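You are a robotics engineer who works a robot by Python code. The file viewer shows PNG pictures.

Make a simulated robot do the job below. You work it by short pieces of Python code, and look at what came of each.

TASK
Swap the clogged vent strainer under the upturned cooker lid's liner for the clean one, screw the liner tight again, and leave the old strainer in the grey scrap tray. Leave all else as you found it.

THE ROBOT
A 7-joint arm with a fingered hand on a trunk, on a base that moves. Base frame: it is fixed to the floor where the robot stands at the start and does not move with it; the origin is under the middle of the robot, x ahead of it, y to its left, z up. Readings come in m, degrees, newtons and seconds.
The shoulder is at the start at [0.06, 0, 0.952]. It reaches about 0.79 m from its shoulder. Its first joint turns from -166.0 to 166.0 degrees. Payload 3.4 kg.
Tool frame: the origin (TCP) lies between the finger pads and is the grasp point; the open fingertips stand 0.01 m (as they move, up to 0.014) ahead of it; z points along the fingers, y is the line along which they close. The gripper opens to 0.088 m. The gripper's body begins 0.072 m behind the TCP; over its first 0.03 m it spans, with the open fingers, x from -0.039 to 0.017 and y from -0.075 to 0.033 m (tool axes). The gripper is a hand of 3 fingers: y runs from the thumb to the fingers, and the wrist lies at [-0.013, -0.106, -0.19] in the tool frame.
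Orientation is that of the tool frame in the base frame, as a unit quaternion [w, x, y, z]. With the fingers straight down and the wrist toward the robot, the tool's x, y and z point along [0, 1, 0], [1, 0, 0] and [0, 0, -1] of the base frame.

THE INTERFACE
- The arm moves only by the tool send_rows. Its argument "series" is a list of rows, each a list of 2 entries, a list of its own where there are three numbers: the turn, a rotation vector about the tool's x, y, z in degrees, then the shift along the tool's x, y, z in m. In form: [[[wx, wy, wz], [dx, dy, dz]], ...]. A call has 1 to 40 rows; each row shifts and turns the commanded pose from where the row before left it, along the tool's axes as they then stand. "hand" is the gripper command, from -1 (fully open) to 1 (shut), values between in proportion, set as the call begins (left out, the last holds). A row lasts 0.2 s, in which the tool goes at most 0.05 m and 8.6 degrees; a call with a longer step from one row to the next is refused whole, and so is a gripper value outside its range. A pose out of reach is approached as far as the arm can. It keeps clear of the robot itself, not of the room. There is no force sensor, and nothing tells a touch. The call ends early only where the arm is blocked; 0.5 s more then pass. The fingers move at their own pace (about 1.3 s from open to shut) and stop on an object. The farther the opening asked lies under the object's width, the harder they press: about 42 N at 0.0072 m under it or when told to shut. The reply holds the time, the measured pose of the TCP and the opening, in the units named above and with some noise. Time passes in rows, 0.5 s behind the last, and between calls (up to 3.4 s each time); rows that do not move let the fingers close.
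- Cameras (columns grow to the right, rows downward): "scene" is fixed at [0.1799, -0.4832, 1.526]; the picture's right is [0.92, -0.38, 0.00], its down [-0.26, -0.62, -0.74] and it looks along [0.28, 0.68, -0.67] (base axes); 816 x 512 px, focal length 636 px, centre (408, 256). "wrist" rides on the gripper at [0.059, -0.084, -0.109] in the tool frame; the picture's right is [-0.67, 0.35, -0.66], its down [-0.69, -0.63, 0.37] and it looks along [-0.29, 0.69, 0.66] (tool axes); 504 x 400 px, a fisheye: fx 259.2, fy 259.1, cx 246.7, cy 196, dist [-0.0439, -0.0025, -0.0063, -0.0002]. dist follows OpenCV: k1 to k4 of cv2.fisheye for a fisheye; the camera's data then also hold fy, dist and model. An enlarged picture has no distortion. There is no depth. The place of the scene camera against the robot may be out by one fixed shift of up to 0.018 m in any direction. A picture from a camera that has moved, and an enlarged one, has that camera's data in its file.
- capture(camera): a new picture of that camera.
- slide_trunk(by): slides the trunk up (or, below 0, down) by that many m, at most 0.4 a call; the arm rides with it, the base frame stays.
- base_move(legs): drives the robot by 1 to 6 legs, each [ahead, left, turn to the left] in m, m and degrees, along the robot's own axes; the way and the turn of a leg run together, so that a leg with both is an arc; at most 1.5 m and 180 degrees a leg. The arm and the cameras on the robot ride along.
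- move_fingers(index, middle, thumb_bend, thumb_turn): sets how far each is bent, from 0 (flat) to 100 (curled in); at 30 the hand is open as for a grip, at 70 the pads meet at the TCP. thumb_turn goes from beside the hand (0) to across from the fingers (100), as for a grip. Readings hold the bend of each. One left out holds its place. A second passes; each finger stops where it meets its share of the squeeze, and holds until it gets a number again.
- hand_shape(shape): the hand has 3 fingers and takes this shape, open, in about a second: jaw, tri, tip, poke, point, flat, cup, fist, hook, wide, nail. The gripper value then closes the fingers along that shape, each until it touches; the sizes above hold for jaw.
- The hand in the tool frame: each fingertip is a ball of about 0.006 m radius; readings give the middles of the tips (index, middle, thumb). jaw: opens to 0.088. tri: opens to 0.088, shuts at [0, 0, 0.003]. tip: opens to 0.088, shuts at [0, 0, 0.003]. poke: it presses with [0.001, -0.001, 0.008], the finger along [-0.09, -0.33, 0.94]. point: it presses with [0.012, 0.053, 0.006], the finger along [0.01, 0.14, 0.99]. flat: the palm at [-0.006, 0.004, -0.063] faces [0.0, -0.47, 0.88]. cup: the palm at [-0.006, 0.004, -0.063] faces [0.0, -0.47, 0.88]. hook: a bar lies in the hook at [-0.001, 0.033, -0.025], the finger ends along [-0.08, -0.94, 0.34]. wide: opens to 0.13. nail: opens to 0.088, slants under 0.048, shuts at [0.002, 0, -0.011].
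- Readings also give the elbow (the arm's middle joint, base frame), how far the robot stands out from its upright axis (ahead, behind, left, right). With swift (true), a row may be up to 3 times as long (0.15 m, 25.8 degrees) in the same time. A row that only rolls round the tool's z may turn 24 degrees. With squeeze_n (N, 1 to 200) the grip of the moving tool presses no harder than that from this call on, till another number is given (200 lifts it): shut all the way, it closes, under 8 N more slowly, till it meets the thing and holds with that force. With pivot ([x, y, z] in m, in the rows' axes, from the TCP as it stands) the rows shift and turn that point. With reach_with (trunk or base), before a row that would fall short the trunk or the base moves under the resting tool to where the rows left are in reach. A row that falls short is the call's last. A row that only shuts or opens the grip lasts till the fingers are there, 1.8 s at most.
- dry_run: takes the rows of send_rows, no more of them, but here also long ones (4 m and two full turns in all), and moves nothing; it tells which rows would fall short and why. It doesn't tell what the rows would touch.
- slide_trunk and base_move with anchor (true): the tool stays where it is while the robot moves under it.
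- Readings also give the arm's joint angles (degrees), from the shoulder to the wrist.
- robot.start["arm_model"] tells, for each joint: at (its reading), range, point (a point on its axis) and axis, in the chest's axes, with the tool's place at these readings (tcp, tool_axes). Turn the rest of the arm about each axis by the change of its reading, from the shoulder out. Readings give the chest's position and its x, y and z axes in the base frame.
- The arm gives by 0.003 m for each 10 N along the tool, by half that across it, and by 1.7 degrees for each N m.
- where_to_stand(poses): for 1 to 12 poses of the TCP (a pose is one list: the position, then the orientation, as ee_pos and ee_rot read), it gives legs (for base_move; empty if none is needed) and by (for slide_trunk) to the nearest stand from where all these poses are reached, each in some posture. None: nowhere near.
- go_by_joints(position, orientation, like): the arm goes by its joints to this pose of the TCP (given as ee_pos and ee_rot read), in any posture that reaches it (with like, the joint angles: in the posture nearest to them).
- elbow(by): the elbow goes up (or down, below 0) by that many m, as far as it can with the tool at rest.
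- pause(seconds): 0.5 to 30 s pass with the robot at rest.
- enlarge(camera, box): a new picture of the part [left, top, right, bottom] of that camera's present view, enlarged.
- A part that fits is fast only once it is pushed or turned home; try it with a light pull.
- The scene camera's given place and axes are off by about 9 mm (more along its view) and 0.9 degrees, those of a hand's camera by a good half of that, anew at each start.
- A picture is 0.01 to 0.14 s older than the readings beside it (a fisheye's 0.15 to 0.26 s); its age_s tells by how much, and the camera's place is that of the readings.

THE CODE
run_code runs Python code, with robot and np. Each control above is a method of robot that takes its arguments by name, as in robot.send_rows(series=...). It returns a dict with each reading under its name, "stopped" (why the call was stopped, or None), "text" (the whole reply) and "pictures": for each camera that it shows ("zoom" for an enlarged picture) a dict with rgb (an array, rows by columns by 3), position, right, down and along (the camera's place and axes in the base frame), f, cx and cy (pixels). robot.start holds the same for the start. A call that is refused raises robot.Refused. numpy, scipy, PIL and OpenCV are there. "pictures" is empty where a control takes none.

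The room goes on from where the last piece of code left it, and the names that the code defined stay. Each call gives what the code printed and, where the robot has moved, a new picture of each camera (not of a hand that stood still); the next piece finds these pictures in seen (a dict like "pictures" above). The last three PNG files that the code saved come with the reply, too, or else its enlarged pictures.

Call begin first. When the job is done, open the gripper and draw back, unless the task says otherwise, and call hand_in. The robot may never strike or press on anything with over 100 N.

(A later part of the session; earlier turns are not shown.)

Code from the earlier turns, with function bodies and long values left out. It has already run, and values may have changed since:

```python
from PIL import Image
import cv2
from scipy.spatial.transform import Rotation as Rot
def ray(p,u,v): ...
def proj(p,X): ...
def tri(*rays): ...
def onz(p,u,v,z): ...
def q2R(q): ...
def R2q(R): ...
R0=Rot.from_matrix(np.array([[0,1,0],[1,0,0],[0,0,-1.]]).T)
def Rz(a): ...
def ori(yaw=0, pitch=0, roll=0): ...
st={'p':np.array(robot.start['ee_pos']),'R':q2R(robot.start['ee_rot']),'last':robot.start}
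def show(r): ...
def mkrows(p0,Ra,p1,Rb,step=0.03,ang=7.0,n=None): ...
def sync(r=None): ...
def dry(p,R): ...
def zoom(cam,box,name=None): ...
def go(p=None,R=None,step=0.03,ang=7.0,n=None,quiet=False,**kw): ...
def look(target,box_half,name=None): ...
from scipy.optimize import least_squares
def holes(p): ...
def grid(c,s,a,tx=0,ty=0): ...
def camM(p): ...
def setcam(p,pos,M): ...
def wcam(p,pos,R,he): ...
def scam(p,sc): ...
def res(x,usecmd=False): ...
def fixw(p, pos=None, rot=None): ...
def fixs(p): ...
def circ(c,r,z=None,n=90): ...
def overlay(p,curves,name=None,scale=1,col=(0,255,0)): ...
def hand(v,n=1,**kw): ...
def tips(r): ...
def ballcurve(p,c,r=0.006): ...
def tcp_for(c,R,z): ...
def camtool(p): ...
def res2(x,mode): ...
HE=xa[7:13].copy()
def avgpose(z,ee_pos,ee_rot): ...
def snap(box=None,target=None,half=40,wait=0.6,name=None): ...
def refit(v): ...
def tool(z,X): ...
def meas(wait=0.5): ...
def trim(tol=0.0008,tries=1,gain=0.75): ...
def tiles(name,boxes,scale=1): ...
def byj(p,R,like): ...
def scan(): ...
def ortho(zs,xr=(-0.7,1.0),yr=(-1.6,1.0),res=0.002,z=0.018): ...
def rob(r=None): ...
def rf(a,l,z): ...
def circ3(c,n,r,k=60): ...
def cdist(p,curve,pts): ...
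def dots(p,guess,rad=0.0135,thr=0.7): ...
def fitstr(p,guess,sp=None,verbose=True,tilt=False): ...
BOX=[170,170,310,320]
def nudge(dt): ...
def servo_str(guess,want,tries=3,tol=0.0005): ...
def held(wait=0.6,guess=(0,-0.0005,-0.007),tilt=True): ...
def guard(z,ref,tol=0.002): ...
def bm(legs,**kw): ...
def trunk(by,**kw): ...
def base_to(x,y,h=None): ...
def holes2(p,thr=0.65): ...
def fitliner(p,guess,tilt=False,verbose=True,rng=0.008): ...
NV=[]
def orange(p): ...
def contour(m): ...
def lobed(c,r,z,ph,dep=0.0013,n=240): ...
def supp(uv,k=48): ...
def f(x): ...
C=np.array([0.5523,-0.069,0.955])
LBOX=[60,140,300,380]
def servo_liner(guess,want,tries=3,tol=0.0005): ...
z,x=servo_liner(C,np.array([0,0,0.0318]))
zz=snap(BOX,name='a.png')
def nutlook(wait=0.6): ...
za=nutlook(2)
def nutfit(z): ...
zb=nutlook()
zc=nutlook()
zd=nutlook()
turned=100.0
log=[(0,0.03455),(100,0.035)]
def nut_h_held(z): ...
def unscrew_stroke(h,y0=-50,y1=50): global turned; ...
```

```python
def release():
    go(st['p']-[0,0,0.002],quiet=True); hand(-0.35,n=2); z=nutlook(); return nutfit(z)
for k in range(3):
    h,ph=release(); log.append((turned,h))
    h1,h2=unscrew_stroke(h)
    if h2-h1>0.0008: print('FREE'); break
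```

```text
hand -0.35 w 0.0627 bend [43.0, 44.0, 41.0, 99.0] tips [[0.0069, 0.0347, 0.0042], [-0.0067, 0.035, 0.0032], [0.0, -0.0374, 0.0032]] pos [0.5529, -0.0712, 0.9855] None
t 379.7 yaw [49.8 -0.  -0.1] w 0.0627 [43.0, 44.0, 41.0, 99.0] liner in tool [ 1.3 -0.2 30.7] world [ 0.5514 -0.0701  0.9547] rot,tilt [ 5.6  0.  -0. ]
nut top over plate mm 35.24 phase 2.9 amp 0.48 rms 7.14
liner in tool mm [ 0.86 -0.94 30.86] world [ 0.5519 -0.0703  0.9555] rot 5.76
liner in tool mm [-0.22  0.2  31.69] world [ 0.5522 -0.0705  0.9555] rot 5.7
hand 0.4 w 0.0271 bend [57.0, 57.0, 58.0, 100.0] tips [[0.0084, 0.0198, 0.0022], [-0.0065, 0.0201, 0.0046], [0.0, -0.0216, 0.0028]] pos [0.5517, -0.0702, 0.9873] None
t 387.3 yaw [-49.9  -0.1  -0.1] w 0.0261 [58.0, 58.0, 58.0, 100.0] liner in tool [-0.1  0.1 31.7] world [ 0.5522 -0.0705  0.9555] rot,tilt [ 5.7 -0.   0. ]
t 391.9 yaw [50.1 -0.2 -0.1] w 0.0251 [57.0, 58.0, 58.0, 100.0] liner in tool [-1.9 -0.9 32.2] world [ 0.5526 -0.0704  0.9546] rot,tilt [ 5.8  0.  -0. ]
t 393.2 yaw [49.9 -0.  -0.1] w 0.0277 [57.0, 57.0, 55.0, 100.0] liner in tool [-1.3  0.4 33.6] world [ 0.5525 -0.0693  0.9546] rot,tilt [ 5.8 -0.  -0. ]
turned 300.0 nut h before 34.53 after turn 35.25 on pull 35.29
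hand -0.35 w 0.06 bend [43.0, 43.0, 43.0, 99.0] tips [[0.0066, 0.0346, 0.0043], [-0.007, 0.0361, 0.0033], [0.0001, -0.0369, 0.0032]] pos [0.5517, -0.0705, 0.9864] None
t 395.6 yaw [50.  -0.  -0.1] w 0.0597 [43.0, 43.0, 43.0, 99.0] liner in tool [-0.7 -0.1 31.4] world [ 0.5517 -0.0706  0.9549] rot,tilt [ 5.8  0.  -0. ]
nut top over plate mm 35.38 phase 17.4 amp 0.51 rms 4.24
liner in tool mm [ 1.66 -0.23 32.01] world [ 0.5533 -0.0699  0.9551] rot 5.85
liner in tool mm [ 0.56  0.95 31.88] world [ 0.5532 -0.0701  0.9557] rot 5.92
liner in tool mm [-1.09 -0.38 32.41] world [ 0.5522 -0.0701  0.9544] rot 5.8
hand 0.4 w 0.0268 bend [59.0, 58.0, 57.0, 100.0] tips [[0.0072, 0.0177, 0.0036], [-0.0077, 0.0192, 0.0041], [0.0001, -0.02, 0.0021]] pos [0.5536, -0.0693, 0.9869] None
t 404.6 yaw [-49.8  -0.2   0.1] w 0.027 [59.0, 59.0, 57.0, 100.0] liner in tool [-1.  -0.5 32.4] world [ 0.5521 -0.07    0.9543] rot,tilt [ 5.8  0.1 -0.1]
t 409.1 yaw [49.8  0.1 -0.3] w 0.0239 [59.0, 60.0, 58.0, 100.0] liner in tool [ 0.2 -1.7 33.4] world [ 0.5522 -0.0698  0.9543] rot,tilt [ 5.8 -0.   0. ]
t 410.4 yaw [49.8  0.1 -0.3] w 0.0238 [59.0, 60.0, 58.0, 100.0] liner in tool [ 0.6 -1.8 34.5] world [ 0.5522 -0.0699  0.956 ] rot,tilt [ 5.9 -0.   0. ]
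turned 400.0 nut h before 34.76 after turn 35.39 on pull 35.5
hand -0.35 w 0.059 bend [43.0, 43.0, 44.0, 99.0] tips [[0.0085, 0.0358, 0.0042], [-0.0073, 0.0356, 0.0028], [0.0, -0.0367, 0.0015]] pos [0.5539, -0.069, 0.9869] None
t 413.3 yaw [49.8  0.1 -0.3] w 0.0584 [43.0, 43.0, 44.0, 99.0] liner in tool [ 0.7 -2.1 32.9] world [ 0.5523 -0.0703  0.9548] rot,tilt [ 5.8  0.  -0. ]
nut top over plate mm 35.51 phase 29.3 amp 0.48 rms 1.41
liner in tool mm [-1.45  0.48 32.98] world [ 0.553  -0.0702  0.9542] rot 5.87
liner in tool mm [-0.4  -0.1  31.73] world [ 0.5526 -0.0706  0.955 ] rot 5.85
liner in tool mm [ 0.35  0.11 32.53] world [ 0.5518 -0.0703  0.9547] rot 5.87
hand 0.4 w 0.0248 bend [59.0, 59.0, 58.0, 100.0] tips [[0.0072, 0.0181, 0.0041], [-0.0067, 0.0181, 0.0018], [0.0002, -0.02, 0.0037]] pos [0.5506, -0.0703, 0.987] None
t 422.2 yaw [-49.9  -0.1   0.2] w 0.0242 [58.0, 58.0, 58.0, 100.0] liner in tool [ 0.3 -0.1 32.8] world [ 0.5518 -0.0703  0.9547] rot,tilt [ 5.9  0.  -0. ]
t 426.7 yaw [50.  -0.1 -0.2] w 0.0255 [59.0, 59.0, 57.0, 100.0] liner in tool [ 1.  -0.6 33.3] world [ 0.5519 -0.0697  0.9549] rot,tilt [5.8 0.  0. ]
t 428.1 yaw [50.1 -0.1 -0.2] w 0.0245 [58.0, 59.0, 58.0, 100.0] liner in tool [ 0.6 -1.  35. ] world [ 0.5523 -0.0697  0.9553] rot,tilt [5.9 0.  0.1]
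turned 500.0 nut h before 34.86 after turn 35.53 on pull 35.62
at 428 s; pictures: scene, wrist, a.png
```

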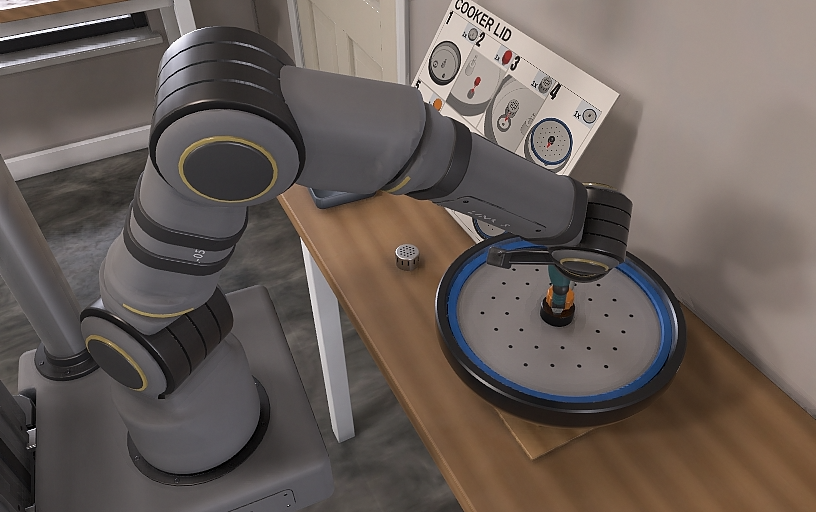

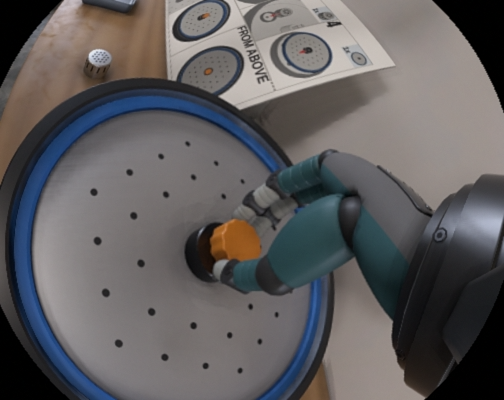

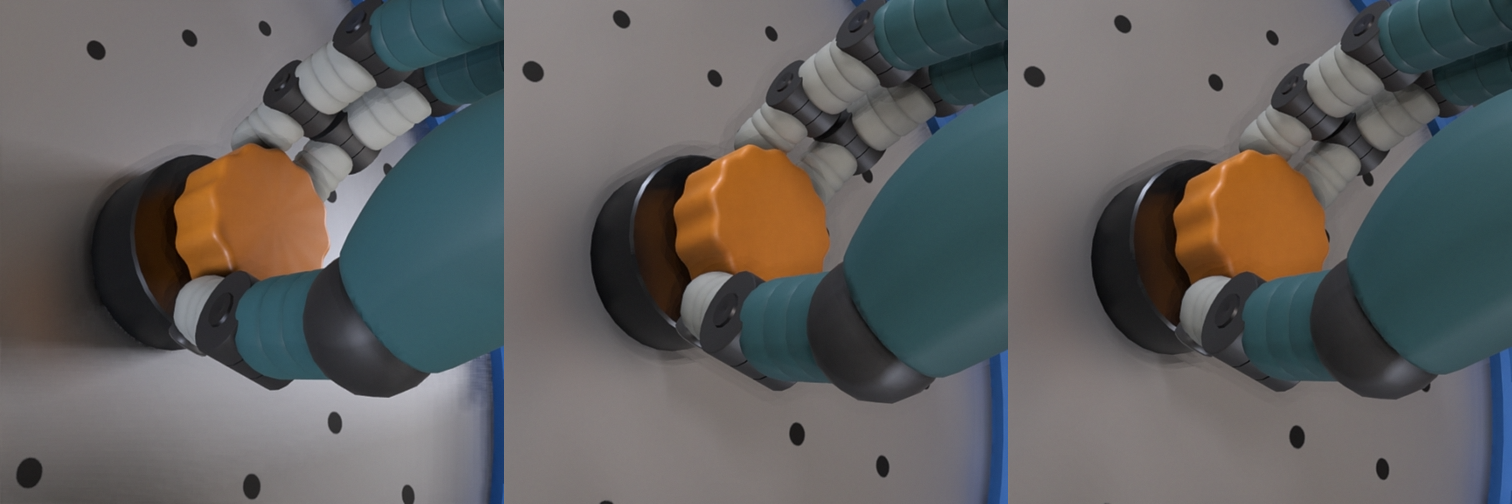

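```python
import time; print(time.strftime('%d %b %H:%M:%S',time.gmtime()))
for k in range(3):
    h,ph=release(); log.append((turned,h))
    h1,h2=unscrew_stroke(h)
    if h2-h1>0.0007: print('FREE'); break
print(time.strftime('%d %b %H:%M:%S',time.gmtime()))
```

```text
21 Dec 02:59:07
hand -0.35 w 0.0602 bend [43.0, 43.0, 42.0, 99.0] tips [[0.0066, 0.0356, 0.0032], [-0.0073, 0.0357, 0.0042], [-0.0002, -0.0368, 0.0022]] pos [0.5545, -0.0722, 0.988] None
t 430.8 yaw [50.1 -0.1 -0.2] w 0.0603 [43.0, 43.0, 42.0, 99.0] liner in tool [ 1.4 -0.4 32.7] world [ 0.5525 -0.0708  0.9549] rot,tilt [ 5.9  0.1 -0. ]
nut top over plate mm 35.63 phase 10.9 amp 0.48 rms 5.99
liner in tool mm [-0.43  1.71 32.9 ] world [ 0.5526 -0.0704  0.9546] rot 5.85
liner in tool mm [ 0.28 -0.35 32.72] world [ 0.5534 -0.0704  0.9546] rot 5.77
hand 0.4 w 0.0257 bend [59.0, 59.0, 57.0, 100.0] tips [[0.0067, 0.018, 0.0031], [-0.0073, 0.0187, 0.0022], [0.0021, -0.0205, 0.0022]] pos [0.5538, -0.0702, 0.987] None
t 439.1 yaw [-50.   0.  -0.] w 0.0253 [58.0, 59.0, 57.0, 100.0] liner in tool [ 0.3 -0.4 32.9] world [ 0.5534 -0.0704  0.9546] rot,tilt [ 5.8 -0.  -0.1]
t 443.4 yaw [50. -0. -0.] w 0.0249 [57.0, 59.0, 58.0, 100.0] liner in tool [ 3.4  0.1 32.9] world [ 0.5518 -0.0703  0.9546] rot,tilt [ 5.8  0.1 -0. ]
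t 444.7 yaw [49.9  0.  -0. ] w 0.0247 [56.0, 59.0, 58.0, 100.0] liner in tool [ 3.1  0.6 34.7] world [ 0.5524 -0.0699  0.9556] rot,tilt [ 5.8 -0.   0. ]
turned 600.0 nut h before 34.93 after turn 35.61 on pull 35.66
hand -0.35 w 0.06 bend [43.0, 43.0, 42.0, 99.0] tips [[0.0067, 0.0354, 0.0036], [-0.0067, 0.0359, 0.0037], [0.0005, -0.0364, 0.0029]] pos [0.5516, -0.0739, 0.9882] None
t 447.0 yaw [50.  -0.1 -0. ] w 0.06 [43.0, 43.0, 42.0, 99.0] liner in tool [ 2.7  1.3 33.3] world [ 0.5506 -0.0703  0.9547] rot,tilt [ 5.9  0.1 -0.1]
nut top over plate mm 35.7 phase 15.3 amp 0.51 rms 5.52
liner in tool mm [ 0.52 -1.35 31.43] world [ 0.5528 -0.0696  0.9553] rot 5.85
liner in tool mm [ 0.2  -0.18 32.93] world [ 0.5531 -0.07    0.9551] rot 5.84
hand 0.4 w 0.0272 bend [57.0, 58.0, 58.0, 100.0] tips [[0.0081, 0.0191, 0.0028], [-0.0069, 0.0206, 0.0033], [0.0, -0.0205, 0.0035]] pos [0.5526, -0.07, 0.9887] None
t 455.3 yaw [-50.   -0.1   0.2] w 0.0262 [57.0, 58.0, 59.0, 100.0] liner in tool [ 0.4 -0.4 33.3] world [ 0.5531 -0.07    0.9551] rot,tilt [ 5.9  0.  -0. ]
t 460.5 yaw [49.7  0.  -0.3] w 0.0258 [58.0, 58.0, 58.0, 100.0] liner in tool [ 0.8 -0.2 34.8] world [ 0.5513 -0.0701  0.9553] rot,tilt [ 5.9  0.  -0.1]
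t 461.6 yaw [49.7  0.  -0.2] w 0.0274 [58.0, 58.0, 57.0, 100.0] liner in tool [ 0.5 -0.1 36.2] world [ 0.5521 -0.0698  0.9557] rot,tilt [ 5.9 -0.   0. ]
turned 700.0 nut h before 34.99 after turn 35.52 on pull 35.69
hand -0.35 w 0.0575 bend [43.0, 43.0, 45.0, 99.0] tips [[0.0073, 0.0366, 0.0026], [-0.0078, 0.0353, 0.0032], [0.0004, -0.0357, 0.0021]] pos [0.5527, -0.0715, 0.9891] None
t 464.0 yaw [49.6  0.  -0.2] w 0.0575 [43.0, 43.0, 45.0, 99.0] liner in tool [ 1.3 -0.5 34.6] world [ 0.5518 -0.0709  0.9547] rot,tilt [ 5.8  0.  -0.1]
nut top over plate mm 35.82 phase 23.8 amp 0.49 rms 6.31
liner in tool mm [-0.85  0.53 33.28] world [ 0.553  -0.0707  0.9547] rot 5.9
liner in tool mm [ 0.35 -0.59 33.05] world [ 0.5524 -0.0706  0.9543] rot 5.85
hand 0.4 w 0.028 bend [60.0, 59.0, 57.0, 100.0] tips [[0.0069, 0.0182, 0.0025], [-0.0087, 0.0173, 0.0031], [0.0005, -0.0188, 0.0016]] pos [0.5526, -0.0704, 0.9872] None
t 471.8 yaw [-50.1  -0.2  -0. ] w 0.028 [60.0, 59.0, 57.0, 100.0] liner in tool [ 0.2 -0.1 33. ] world [ 0.5524 -0.07    0.9542] rot,tilt [ 5.9 -0.  -0. ]
t 476.3 yaw [49.8  0.  -0.2] w 0.0245 [57.0, 59.0, 59.0, 100.0] liner in tool [ 1.1  0.1 33.7] world [ 0.5521 -0.0701  0.9554] rot,tilt [ 5.8  0.1 -0.1]
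t 477.3 yaw [49.8  0.  -0.2] w 0.0242 [57.0, 59.0, 59.0, 100.0] liner in tool [ 1.5 -0.1 35. ] world [ 0.5522 -0.0707  0.9551] rot,tilt [ 5.8  0.  -0.1]
turned 800.0 nut h before 35.11 after turn 35.96 on pull 35.95
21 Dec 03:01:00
at 477 s; pictures: scene, wrist, a.png
```

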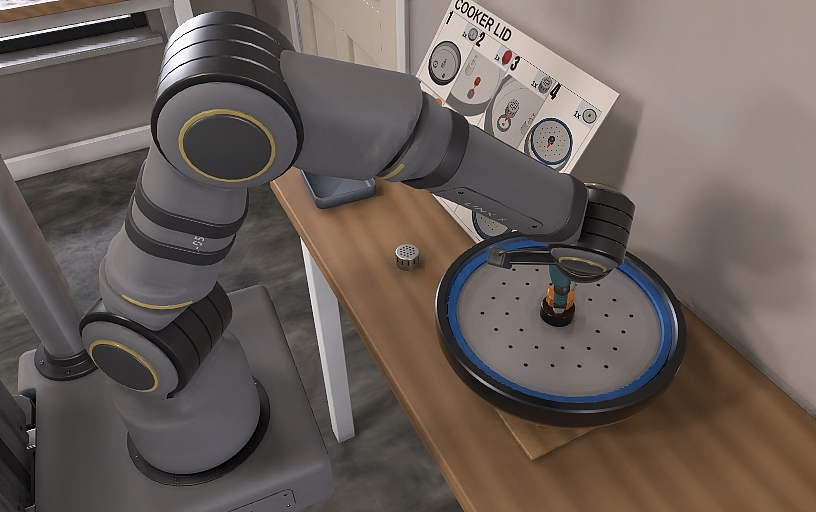

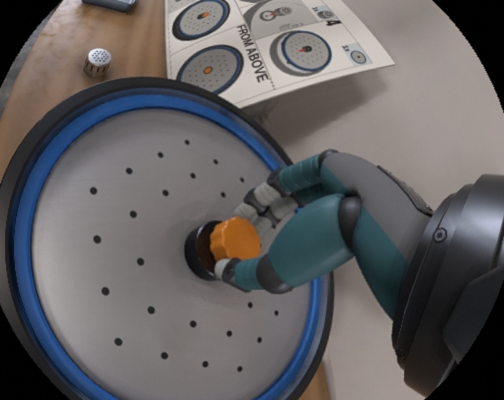

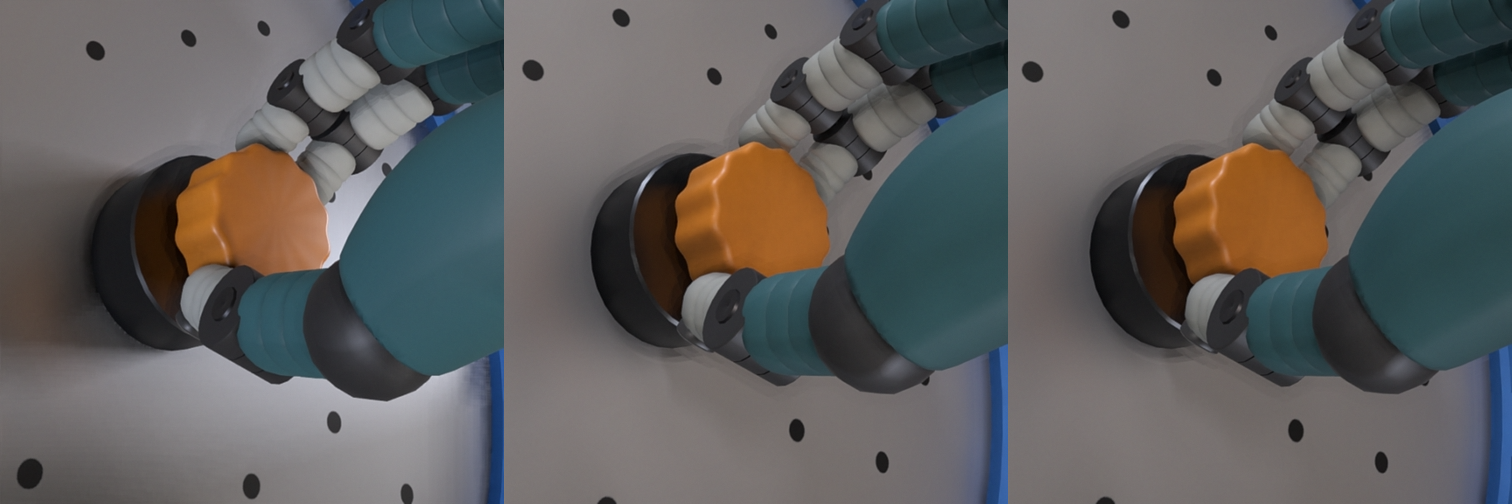

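```python
h,ph=release(); log.append((turned,h))
go(R=ori(-50),ang=8,quiet=True)
z,x=servo_liner(C,np.array([0,0,h-0.0030]),tries=2,tol=0.0006)
hand(0.4,n=3,squeeze_n=10); robot.pause(seconds=1)
ims=[];ims2=[]
for y in (-50,-43,-36,-29,-22,-15,-8,-1):
    if y>-50: go(R=ori(y),ang=4,quiet=True)
    z=snap([205,205,275,280]); ims.append(cv2.resize(z['rgb'],(300,300)))
    ims2.append(cv2.resize(zoom('scene',[535,278,585,318])['rgb'][:,100:716],(300,250)))
Image.fromarray(np.vstack([np.hstack(ims[:4]),np.hstack(ims[4:])])).save('a.png')
Image.fromarray(np.vstack([np.hstack(ims2[:4]),np.hstack(ims2[4:])])).save('b.png')
```

```text
hand -0.35 w 0.0577 bend [43.0, 43.0, 45.0, 99.0] tips [[0.0078, 0.0344, 0.0036], [-0.0076, 0.035, 0.0027], [0.0004, -0.0369, 0.0019]] pos [0.5526, -0.0698, 0.9881] None
t 480.2 yaw [49.9  0.1 -0.1] w 0.0577 [43.0, 43.0, 45.0, 99.0] liner in tool [ 0.8 -0.6 33. ] world [ 0.552  -0.0699  0.9552] rot,tilt [5.9 0.  0. ]
nut top over plate mm 36.05 phase 6.3 amp 0.49 rms 1.26
liner in tool mm [ 0.16 -0.13 33.86] world [ 0.5528 -0.0697  0.9553] rot 5.9
liner in tool mm [ 0.04  0.59 33.6 ] world [ 0.5523 -0.0707  0.9557] rot 5.85
hand 0.4 w 0.0255 bend [59.0, 58.0, 58.0, 100.0] tips [[0.0071, 0.0185, 0.0027], [-0.0085, 0.0189, 0.0034], [-0.0006, -0.0188, 0.002]] pos [0.5517, -0.0702, 0.9897] None
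at 500 s; pictures: scene, wrist, a.png, b.png
```

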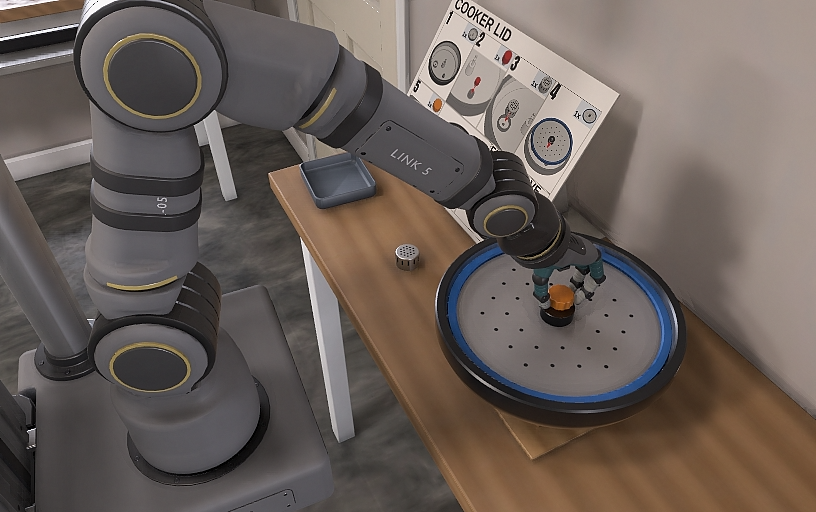

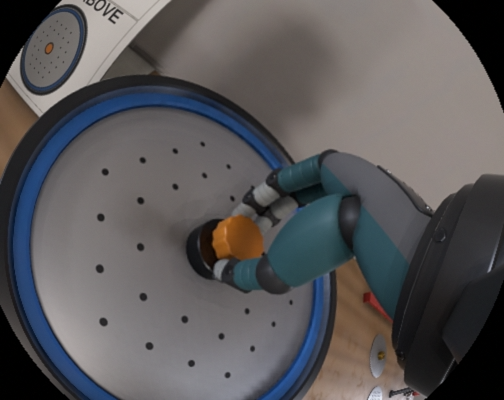

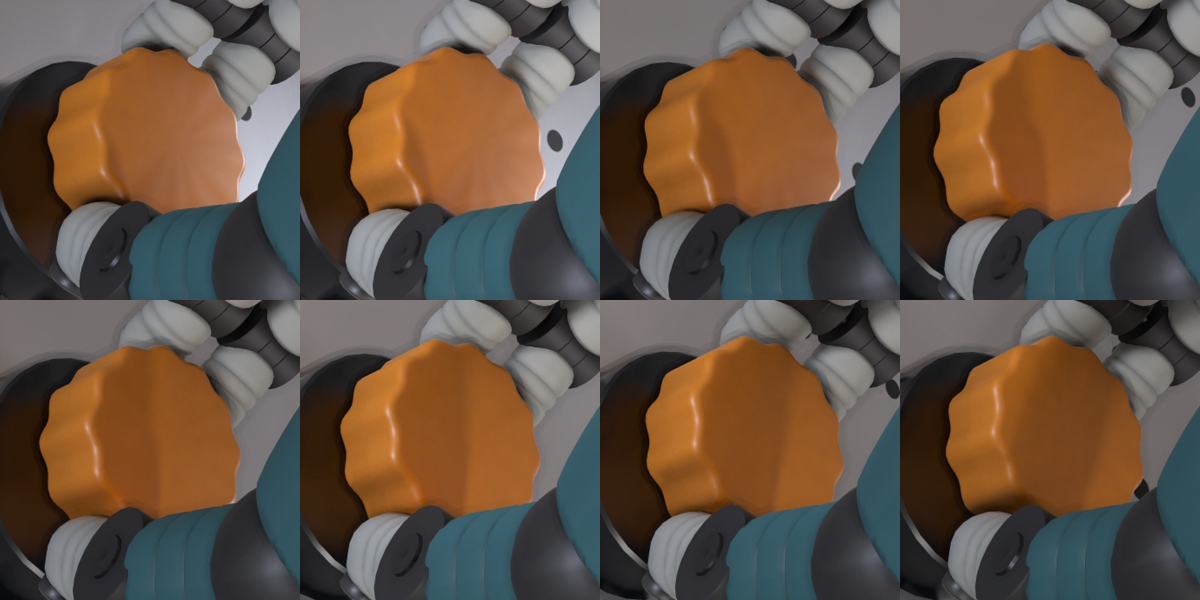

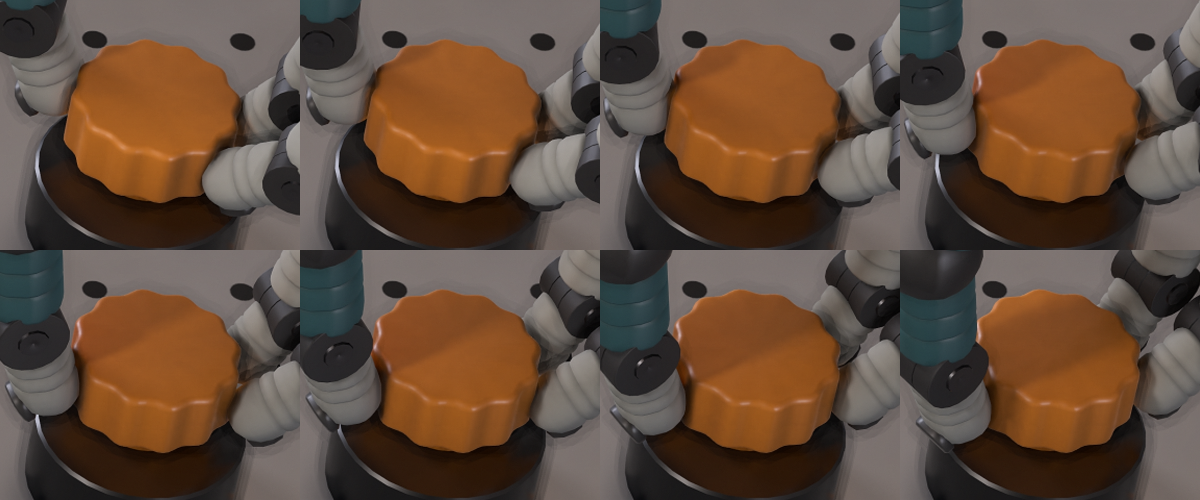

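```python
hand(-0.35,n=2); z=nutlook(); h,ph=nutfit(z)
go(R=ori(-50),ang=8,quiet=True)
z,x=servo_liner(C,np.array([0,0,h-0.0035]),tries=2,tol=0.0006)
hand(0.8,n=3,squeeze_n=25); r=robot.pause(seconds=1.5); print(r['gripper_width'],r['bend'],r['fingertips'])
def steps(ys,rise=0.004/360):
    ims=[];ims2=[]; prev=ys[0]
    for y in ys:
        if y!=prev: go(st['p']+[0,0,rise*(y-prev)],R=ori(y),ang=4,quiet=True)
        prev=y
        z=snap([205,205,275,280]); ims.append(cv2.resize(z['rgb'],(300,300))); print(y,z['r']['gripper_width'],z['r']['bend'],end='; ')
        ims2.append(cv2.resize(zoom('scene',[535,278,585,318])['rgb'][:,100:716],(300,250)))
    n=len(ys)//2
    Image.fromarray(np.vstack([np.hstack(ims[:n]),np.hstack(ims[n:])])).save('a.png')
    Image.fromarray(np.vstack([np.hstack(ims2[:n]),np.hstack(ims2[n:])])).save('b.png')
steps([-50,-43,-36,-29,-22,-15,-8,-1])
```

```text
hand -0.35 w 0.0618 bend [43.0, 43.0, 41.0, 99.0] tips [[0.0069, 0.035, 0.0033], [-0.0076, 0.0357, 0.0046], [-0.0002, -0.0372, 0.0034]] pos [0.5516, -0.0714, 0.987] None
t 502.2 yaw [-1.2 -0.2  0.2] w 0.0618 [43.0, 43.0, 41.0, 99.0] liner in tool [ 1.7  0.4 32.2] world [ 0.5524 -0.07    0.9548] rot,tilt [ 5.9  0.1 -0.1]
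nut top over plate mm 35.93 phase 8.2 amp 0.88 rms 2.18
liner in tool mm [ 1.15 -0.44 32.47] world [ 0.5522 -0.0709  0.9544] rot 5.89
liner in tool mm [-0.03 -0.81 33.  ] world [ 0.5525 -0.0701  0.9556] rot 5.83
liner in tool mm [-0.21 -0.13 32.82] world [ 0.5524 -0.0706  0.9553] rot 5.88
hand 0.8 w 0.0196 bend [62.0, 62.0, 57.0, 100.0] tips [[0.0065, 0.0149, 0.003], [-0.0092, 0.0148, 0.0036], [-0.0001, -0.0185, 0.0023]] pos [0.5539, -0.0705, 0.9874] None
0.0195 [62.0, 62.0, 57.0, 100.0] [[0.0065, 0.0149, 0.003], [-0.0092, 0.0148, 0.0036], [-0.0001, -0.0185, 0.0023]]
-50 0.0194 [62.0, 61.0, 60.0, 100.0]; -43 0.0194 [62.0, 61.0, 60.0, 100.0]; -36 0.0194 [62.0, 61.0, 60.0, 100.0]; -29 0.0194 [62.0, 61.0, 60.0, 100.0]; -22 0.0194 [62.0, 61.0, 60.0, 100.0]; -15 0.0194 [62.0, 61.0, 60.0, 100.0]; -8 0.0194 [62.0, 61.0, 60.0, 100.0]; -1 0.0187 [62.0, 62.0, 58.0, 100.0];
at 522 s; pictures: scene, wrist, a.png, b.png
```

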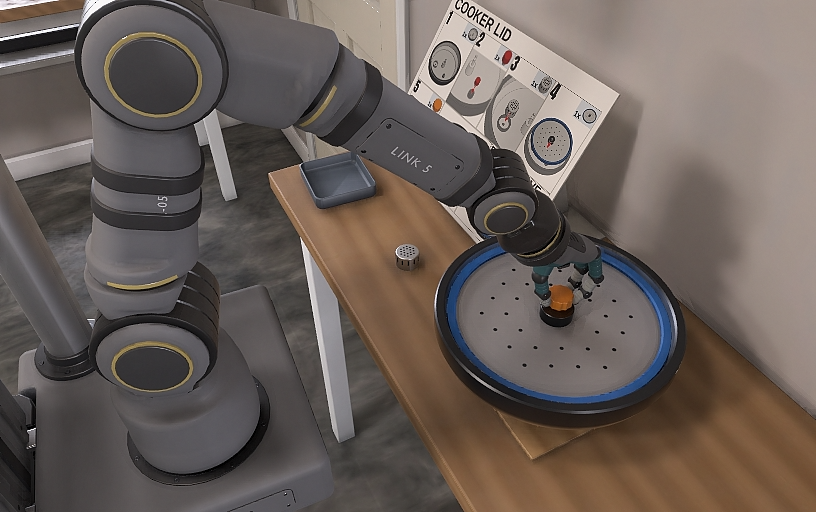

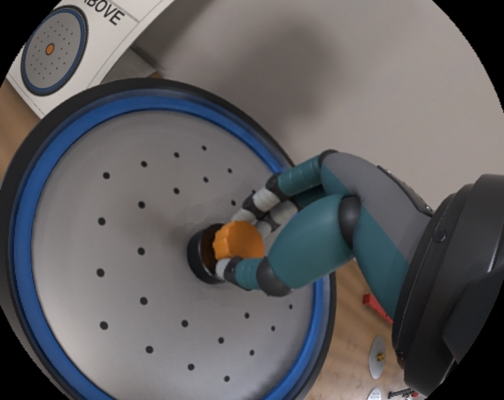

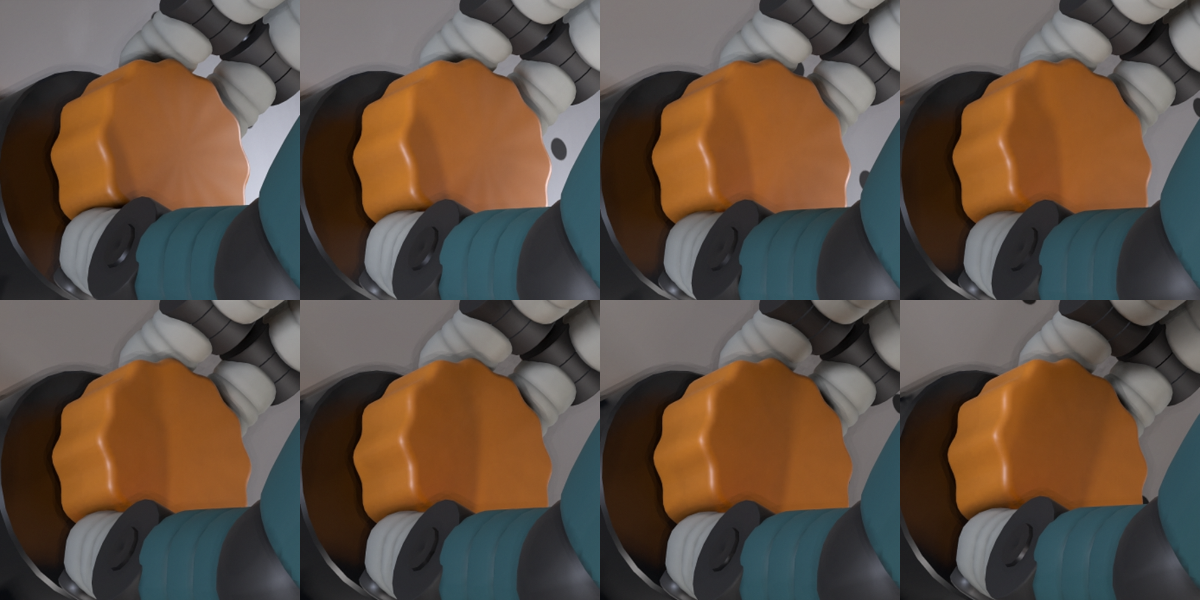

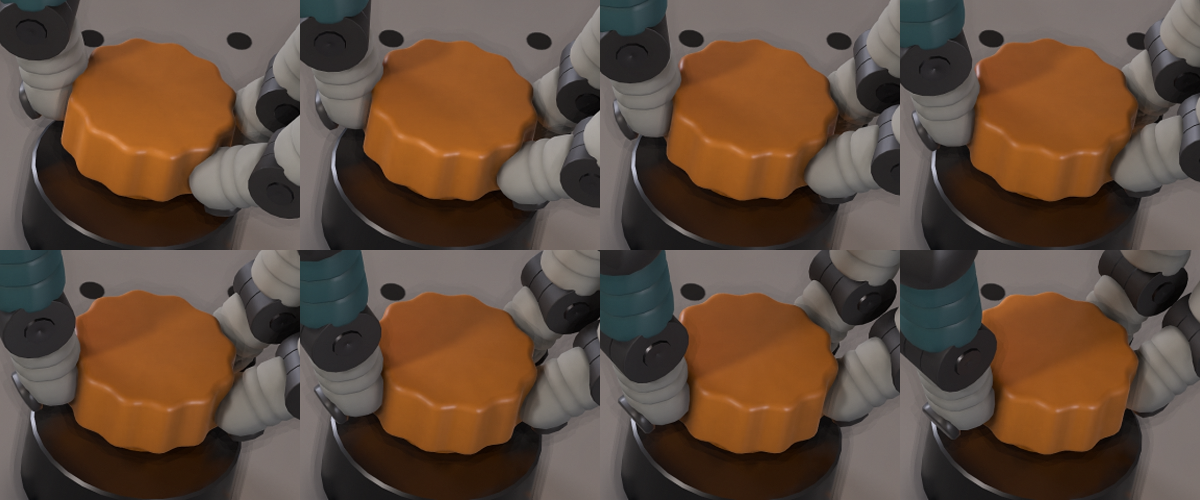

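```python
steps([-1,7,14,21,28,35,42,50],rise=0.002/360)
zb=nutlook(); h1=nut_h_held(zb)
go(st['p']+[0,0,0.002],quiet=True); zc=nutlook(); h2=nut_h_held(zc); print(h1,h2)
```

```text
-1 0.0187 [62.0, 62.0, 58.0, 100.0]; 7 0.0182 [62.0, 61.0, 60.0, 100.0]; 14 0.0182 [62.0, 61.0, 60.0, 100.0]; 21 0.0182 [62.0, 61.0, 60.0, 100.0]; 28 0.0181 [63.0, 62.0, 60.0, 100.0]; 35 0.018 [63.0, 62.0, 60.0, 100.0]; 42 0.018 [63.0, 62.0, 58.0, 100.0]; 50 0.0179 [63.0, 62.0, 59.0, 100.0]; t 533.0 yaw [49.7 -0.3 -0.1] w 0.0179 [63.0, 62.0, 59.0, 100.0] liner in tool [-0.7 -2.5 33.3] world [ 0.5524 -0.0723  0.9554] rot,tilt [ 5.7 -0.   0. ]
t 534.0 yaw [49.7 -0.4 -0.2] w 0.0181 [63.0, 62.0, 60.0, 100.0] liner in tool [-0.9 -2.5 33.7] world [ 0.5521 -0.072   0.9552] rot,tilt [ 5.8  0.  -0.1]
0.036346731457076724 0.036177531316760485
at 534 s; pictures: scene, wrist, a.png, b.png
```

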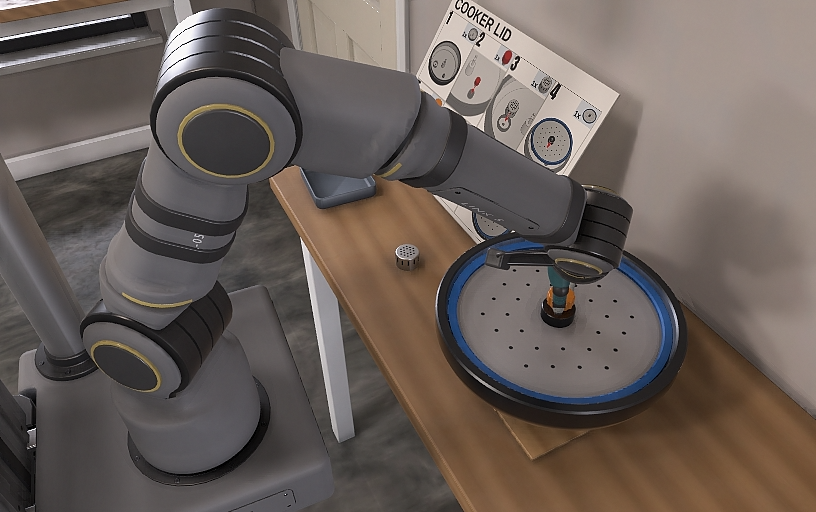

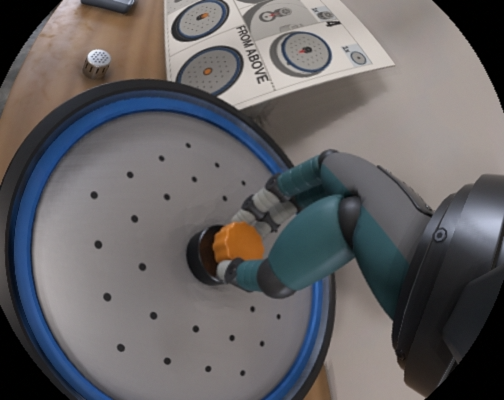

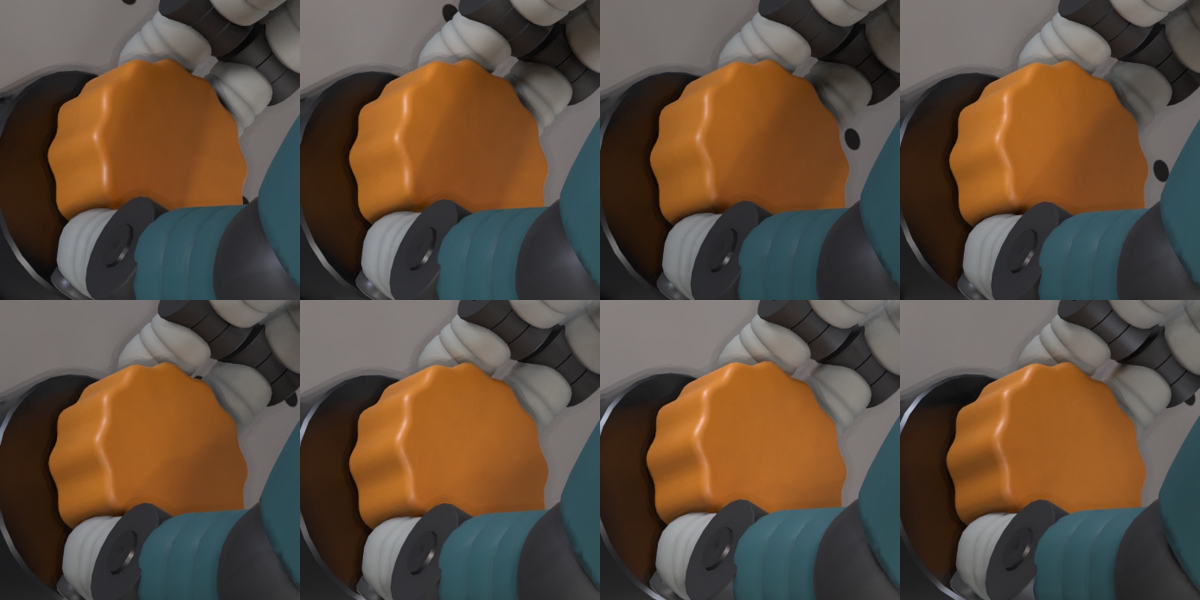

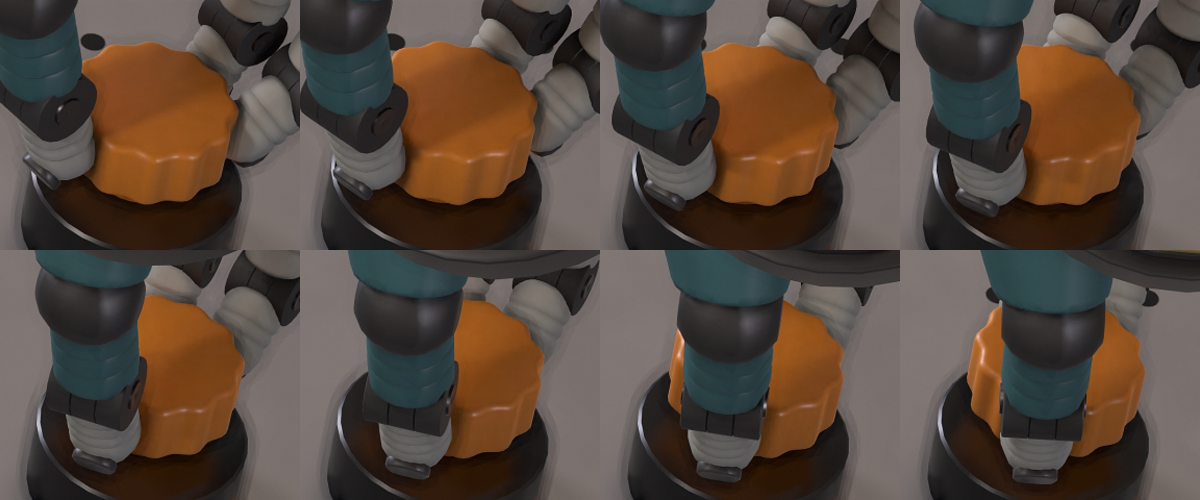

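```python
NC=np.array([-0.0005,-0.0018,0])
def turn_about(y1,dz=0,ang=6,pv=None,**kw):
    pv=NC if pv is None else pv
    Ra=st['R']; c=st['p']+Ra.apply(pv); Rb=ori(y1)
    rv=(Ra.inv()*Rb).as_rotvec(); n=int(np.ceil(np.degrees(np.linalg.norm(rv))/ang-1e-6)); rows=[]; p=st['p'];R=Ra
    for i in range(1,n+1):
        Rn=Ra*Rot.from_rotvec(rv*i/n); pn=c+[0,0,dz*i/n]-Rn.apply(pv)
        rows.append([np.degrees(rv/n).tolist(),R.inv().apply(pn-p).tolist()]); p=pn;R=Rn
    r=robot.send_rows(series=rows,**kw); st['last']=r
    if r['stopped'] or 'out of reach' in r['text']: print(r['text']); sync(r); raise RuntimeError('stopped')
    st['p']=p;st['R']=Rb; return r
def unscrew_stroke(h,y0=-50,y1=50):
    global turned,C
    turn_about(y0,ang=8)
    z,x=servo_liner(C,NC+[0,0,h-0.0035],tries=2,tol=0.0006); C=np.r_[x[:2],0.955]
    hand(0.75,n=3,squeeze_n=22); za=nutlook(1.0)
    turn_about(y1,dz=0.0004); turned+=y1-y0
    zb=nutlook(); h1=nut_h_held(zb)
    go(st['p']+[0,0,0.002],quiet=True); zc=nutlook(); h2=nut_h_held(zc)
    print('turned',turned,'nut h before',round(nut_h_held(za)*1000,2),'after turn',round(h1*1000,2),'on pull',round(h2*1000,2))
    Image.fromarray(np.hstack([za['rgb'],zb['rgb'],zc['rgb']])).save('a.png')
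    return h1,h2
turned=100
for k in range(2):
    h,ph=release(); log.append((turned,h))
    h1,h2=unscrew_stroke(h)
    if h2-h1>0.0007: print('FREE'); break
```

```text
hand -0.35 w 0.059 bend [42.0, 43.0, 45.0, 99.0] tips [[0.0072, 0.0357, 0.0043], [-0.0079, 0.0356, 0.0033], [-0.0003, -0.0371, 0.0024]] pos [0.552, -0.0693, 0.9887] None
t 536.8 yaw [49.8 -0.4 -0.1] w 0.059 [42.0, 43.0, 45.0, 99.0] liner in tool [-1.4 -2.5 34.1] world [ 0.5515 -0.0717  0.9551] rot,tilt [ 5.8  0.1 -0.1]
nut top over plate mm 36.3 phase 22.1 amp 0.5 rms 0.96
liner in tool mm [-0.82 -1.85 33.  ] world [ 0.5523 -0.0719  0.9551] rot 5.79
hand 0.75 w 0.0221 bend [62.0, 60.0, 58.0, 100.0] tips [[0.0066, 0.0147, 0.0027], [-0.0068, 0.0167, 0.0029], [0.0012, -0.0177, 0.0026]] pos [0.5539, -0.0717, 0.9869] None
t 543.6 yaw [-49.8  -0.1   0.2] w 0.0217 [62.0, 60.0, 58.0, 100.0] liner in tool [-1.  -0.7 32.6] world [ 0.5522 -0.0726  0.9548] rot,tilt [ 5.8 -0.  -0. ]
t 548.0 yaw [50.1 -0.2 -0.1] w 0.0214 [63.0, 61.0, 58.0, 100.0] liner in tool [-1.5 -0.9 32.8] world [ 0.5518 -0.0726  0.9553] rot,tilt [5.9 0.  0.1]
t 549.2 yaw [50.1 -0.1 -0.1] w 0.0214 [62.0, 61.0, 58.0, 100.0] liner in tool [-1.4 -0.9 33.3] world [ 0.5523 -0.0723  0.9549] rot,tilt [ 5.8 -0.  -0. ]
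turned 200 nut h before 35.84 after turn 36.74 on pull 36.67
hand -0.35 w 0.058 bend [43.0, 43.0, 45.0, 99.0] tips [[0.0068, 0.0349, 0.0044], [-0.0074, 0.0352, 0.0031], [0.0001, -0.0374, 0.0021]] pos [0.5523, -0.0705, 0.9885] None
t 551.7 yaw [50.1 -0.  -0. ] w 0.0581 [43.0, 43.0, 45.0, 99.0] liner in tool [-1.1 -2.3 33. ] world [ 0.5524 -0.072   0.9552] rot,tilt [ 5.8 -0.   0. ]
nut top over plate mm 36.72 phase 1.5 amp 0.48 rms 1.06
liner in tool mm [-0.68  0.09 31.76] world [ 0.5534 -0.0719  0.9551] rot 5.8
liner in tool mm [-0.58 -2.09 33.39] world [ 0.553  -0.0714  0.9553] rot 5.76
hand 0.75 w 0.0232 bend [62.0, 61.0, 57.0, 100.0] tips [[0.0059, 0.016, 0.002], [-0.0093, 0.0168, 0.0024], [0.001, -0.0185, 0.0018]] pos [0.5549, -0.0711, 0.9886] None
t 559.4 yaw [-49.9  -0.1   0.2] w 0.0227 [62.0, 62.0, 57.0, 100.0] liner in tool [-1.6 -1.2 33. ] world [ 0.5529 -0.0715  0.9554] rot,tilt [5.8 0.1 0. ]
t 563.8 yaw [50.1  0.1 -0.2] w 0.0213 [62.0, 61.0, 57.0, 100.0] liner in tool [-1.3 -0.7 34. ] world [ 0.5529 -0.0717  0.9545] rot,tilt [5.6 0.1 0. ]
t 564.9 yaw [50.1  0.1 -0.2] w 0.0212 [62.0, 61.0, 57.0, 100.0] liner in tool [-1.4 -0.6 34.3] world [ 0.5529 -0.0717  0.9545] rot,tilt [5.6 0.1 0. ]
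turned 300 nut h before 36.14 after turn 37.1 on pull 37.11
at 565 s; pictures: scene, wrist, a.png
```

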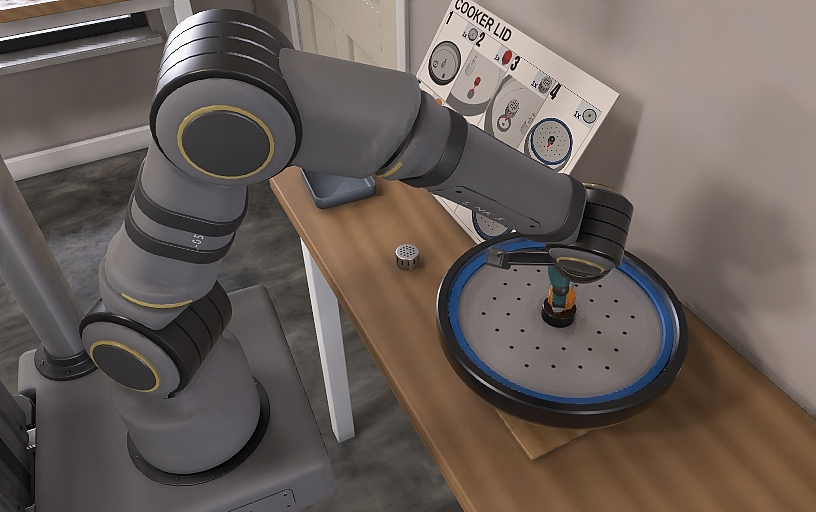

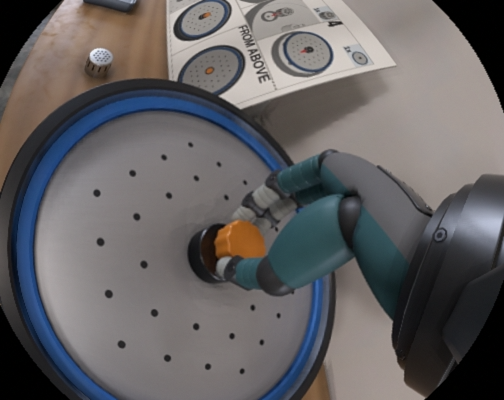

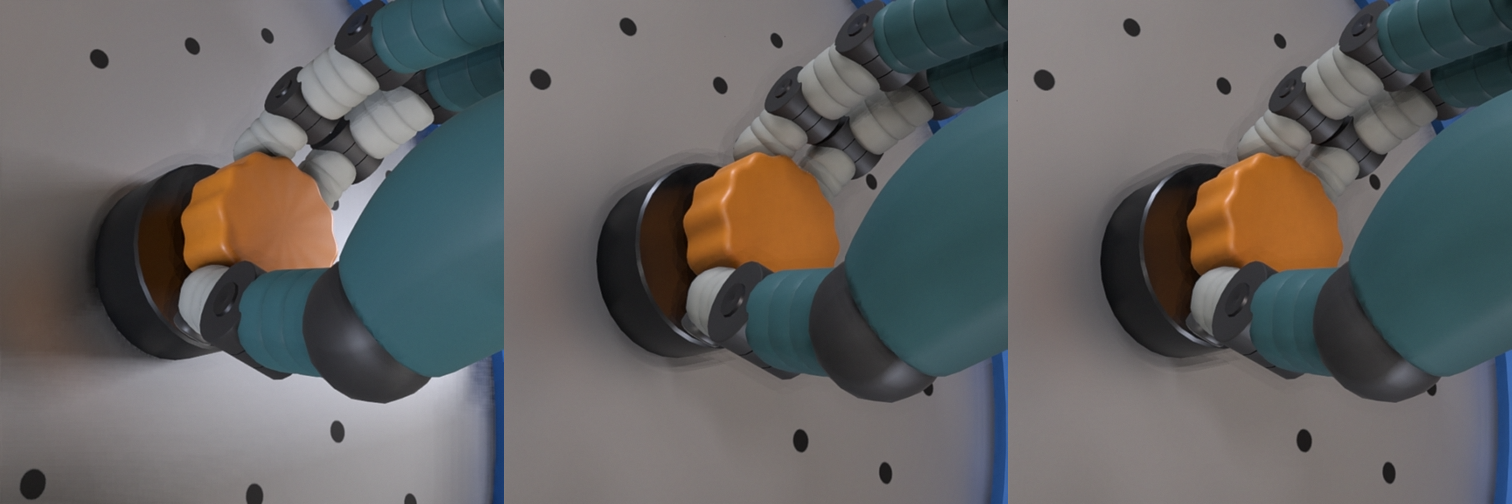

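```python
for k in range(3):
    h,ph=release(); log.append((turned,h))
    h1,h2=unscrew_stroke(h)
    if h2-h1>0.0007 or h1-h>0.0011: print('FREE'); break
```

```text
hand -0.35 w 0.0598 bend [43.0, 43.0, 42.0, 99.0] tips [[0.0084, 0.0354, 0.003], [-0.008, 0.0353, 0.0037], [0.0002, -0.0369, 0.003]] pos [0.5528, -0.0702, 0.9896] None
t 567.4 yaw [50.1  0.  -0.3] w 0.0602 [43.0, 43.0, 42.0, 99.0] liner in tool [-0.3 -2.1 35. ] world [ 0.5528 -0.0723  0.9549] rot,tilt [ 5.4  0.1 -0.1]
nut top over plate mm 37.02 phase 14.3 amp 0.49 rms 0.85
liner in tool mm [-0.62 -2.02 33.52] world [ 0.5529 -0.072   0.9546] rot 5.44
hand 0.75 w 0.0196 bend [62.0, 62.0, 60.0, 100.0] tips [[0.0082, 0.0148, 0.0033], [-0.0077, 0.0151, 0.0033], [-0.0009, -0.0201, 0.0026]] pos [0.5557, -0.0717, 0.9888] None
t 573.6 yaw [-49.9  -0.    0.1] w 0.0194 [62.0, 62.0, 60.0, 100.0] liner in tool [-0.5 -1.7 33.1] world [ 0.5531 -0.0714  0.955 ] rot,tilt [5.4 0.  0.1]
t 578.1 yaw [49.7  0.1 -0.2] w 0.0189 [63.0, 63.0, 57.0, 100.0] liner in tool [-0.3 -2.2 33.6] world [ 0.5527 -0.0726  0.9548] rot,tilt [ 5.3 -0.1  0.1]
t 579.2 yaw [49.7  0.1 -0.2] w 0.0189 [63.0, 63.0, 57.0, 100.0] liner in tool [-0.6 -2.3 34. ] world [ 0.5531 -0.0724  0.9556] rot,tilt [5.4 0.  0. ]
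turned 400 nut h before 36.53 after turn 37.39 on pull 37.34
hand -0.35 w 0.0599 bend [43.0, 43.0, 42.0, 99.0] tips [[0.0066, 0.0365, 0.0025], [-0.0069, 0.035, 0.0027], [0.0006, -0.0375, 0.0026]] pos [0.5533, -0.0704, 0.9895] None
t 582.2 yaw [49.8  0.1 -0.2] w 0.0594 [43.0, 43.0, 43.0, 99.0] liner in tool [-1.1 -2.4 33.5] world [ 0.5531 -0.0725  0.9557] rot,tilt [ 5.4 -0.  -0. ]
nut top over plate mm 37.42 phase 19.0 amp 0.5 rms 7.82
liner in tool mm [-1.71 -1.02 33.78] world [ 0.5532 -0.0722  0.9548] rot 5.39
liner in tool mm [-0.92 -0.79 33.6 ] world [ 0.5532 -0.0726  0.9549] rot 5.34
liner in tool mm [-0.64 -1.48 34.43] world [ 0.5534 -0.0723  0.955 ] rot 5.4
hand 0.75 w 0.0191 bend [62.0, 60.0, 59.0, 100.0] tips [[0.0067, 0.014, 0.0027], [-0.0078, 0.0165, 0.0043], [0.0002, -0.0188, 0.0025]] pos [0.5544, -0.0728, 0.9894] None
t 590.7 yaw [-49.9  -0.1   0.2] w 0.0187 [62.0, 61.0, 59.0, 100.0] liner in tool [-0.6 -1.5 34.3] world [ 0.5534 -0.0722  0.9551] rot,tilt [ 5.4  0.  -0.1]
t 595.2 yaw [49.9 -0.3  0.1] w 0.0187 [62.0, 61.0, 58.0, 100.0] liner in tool [-0.8 -1.9 34.6] world [ 0.5527 -0.0712  0.9552] rot,tilt [5.4 0.  0. ]
t 596.2 yaw [49.9 -0.3  0.2] w 0.0183 [62.0, 61.0, 58.0, 100.0] liner in tool [-1.  -1.9 34.9] world [ 0.5528 -0.0711  0.9552] rot,tilt [ 5.4  0.  -0. ]
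turned 500 nut h before 36.79 after turn 37.72 on pull 37.63
hand -0.35 w 0.0575 bend [43.0, 43.0, 45.0, 99.0] tips [[0.0072, 0.0358, 0.0024], [-0.0074, 0.0353, 0.0034], [0.0003, -0.0361, 0.0015]] pos [0.5532, -0.0707, 0.9891] None
t 598.8 yaw [50.  -0.1  0.2] w 0.0575 [43.0, 43.0, 45.0, 99.0] liner in tool [-0.9 -2.1 33.5] world [ 0.5528 -0.0722  0.9556] rot,tilt [ 5.4  0.  -0.1]
nut top over plate mm 37.71 phase 25.4 amp 0.49 rms 0.81
liner in tool mm [-0.17 -1.69 34.45] world [ 0.5536 -0.0719  0.9551] rot 5.51
hand 0.75 w 0.0224 bend [62.0, 61.0, 57.0, 100.0] tips [[0.008, 0.0151, 0.0032], [-0.0085, 0.016, 0.0022], [0.0013, -0.0194, 0.0023]] pos [0.5543, -0.073, 0.9888] None
t 605.1 yaw [-50.1  -0.1   0.2] w 0.0222 [62.0, 61.0, 57.0, 100.0] liner in tool [-0.6 -1.2 34.1] world [ 0.5538 -0.072   0.9549] rot,tilt [ 5.5  0.  -0. ]
t 609.5 yaw [50.1 -0.3 -0.1] w 0.021 [62.0, 62.0, 57.0, 100.0] liner in tool [-0.6 -1.5 34.4] world [ 0.5531 -0.0723  0.955 ] rot,tilt [ 5.4  0.  -0.1]
t 610.6 yaw [50.  -0.2  0. ] w 0.0209 [62.0, 62.0, 57.0, 100.0] liner in tool [-0.5 -1.3 34.9] world [ 0.5531 -0.0724  0.9548] rot,tilt [ 5.4 -0.   0. ]
turned 600 nut h before 37.21 after turn 38.04 on pull 38.1
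at 611 s; pictures: scene, wrist, a.png
```

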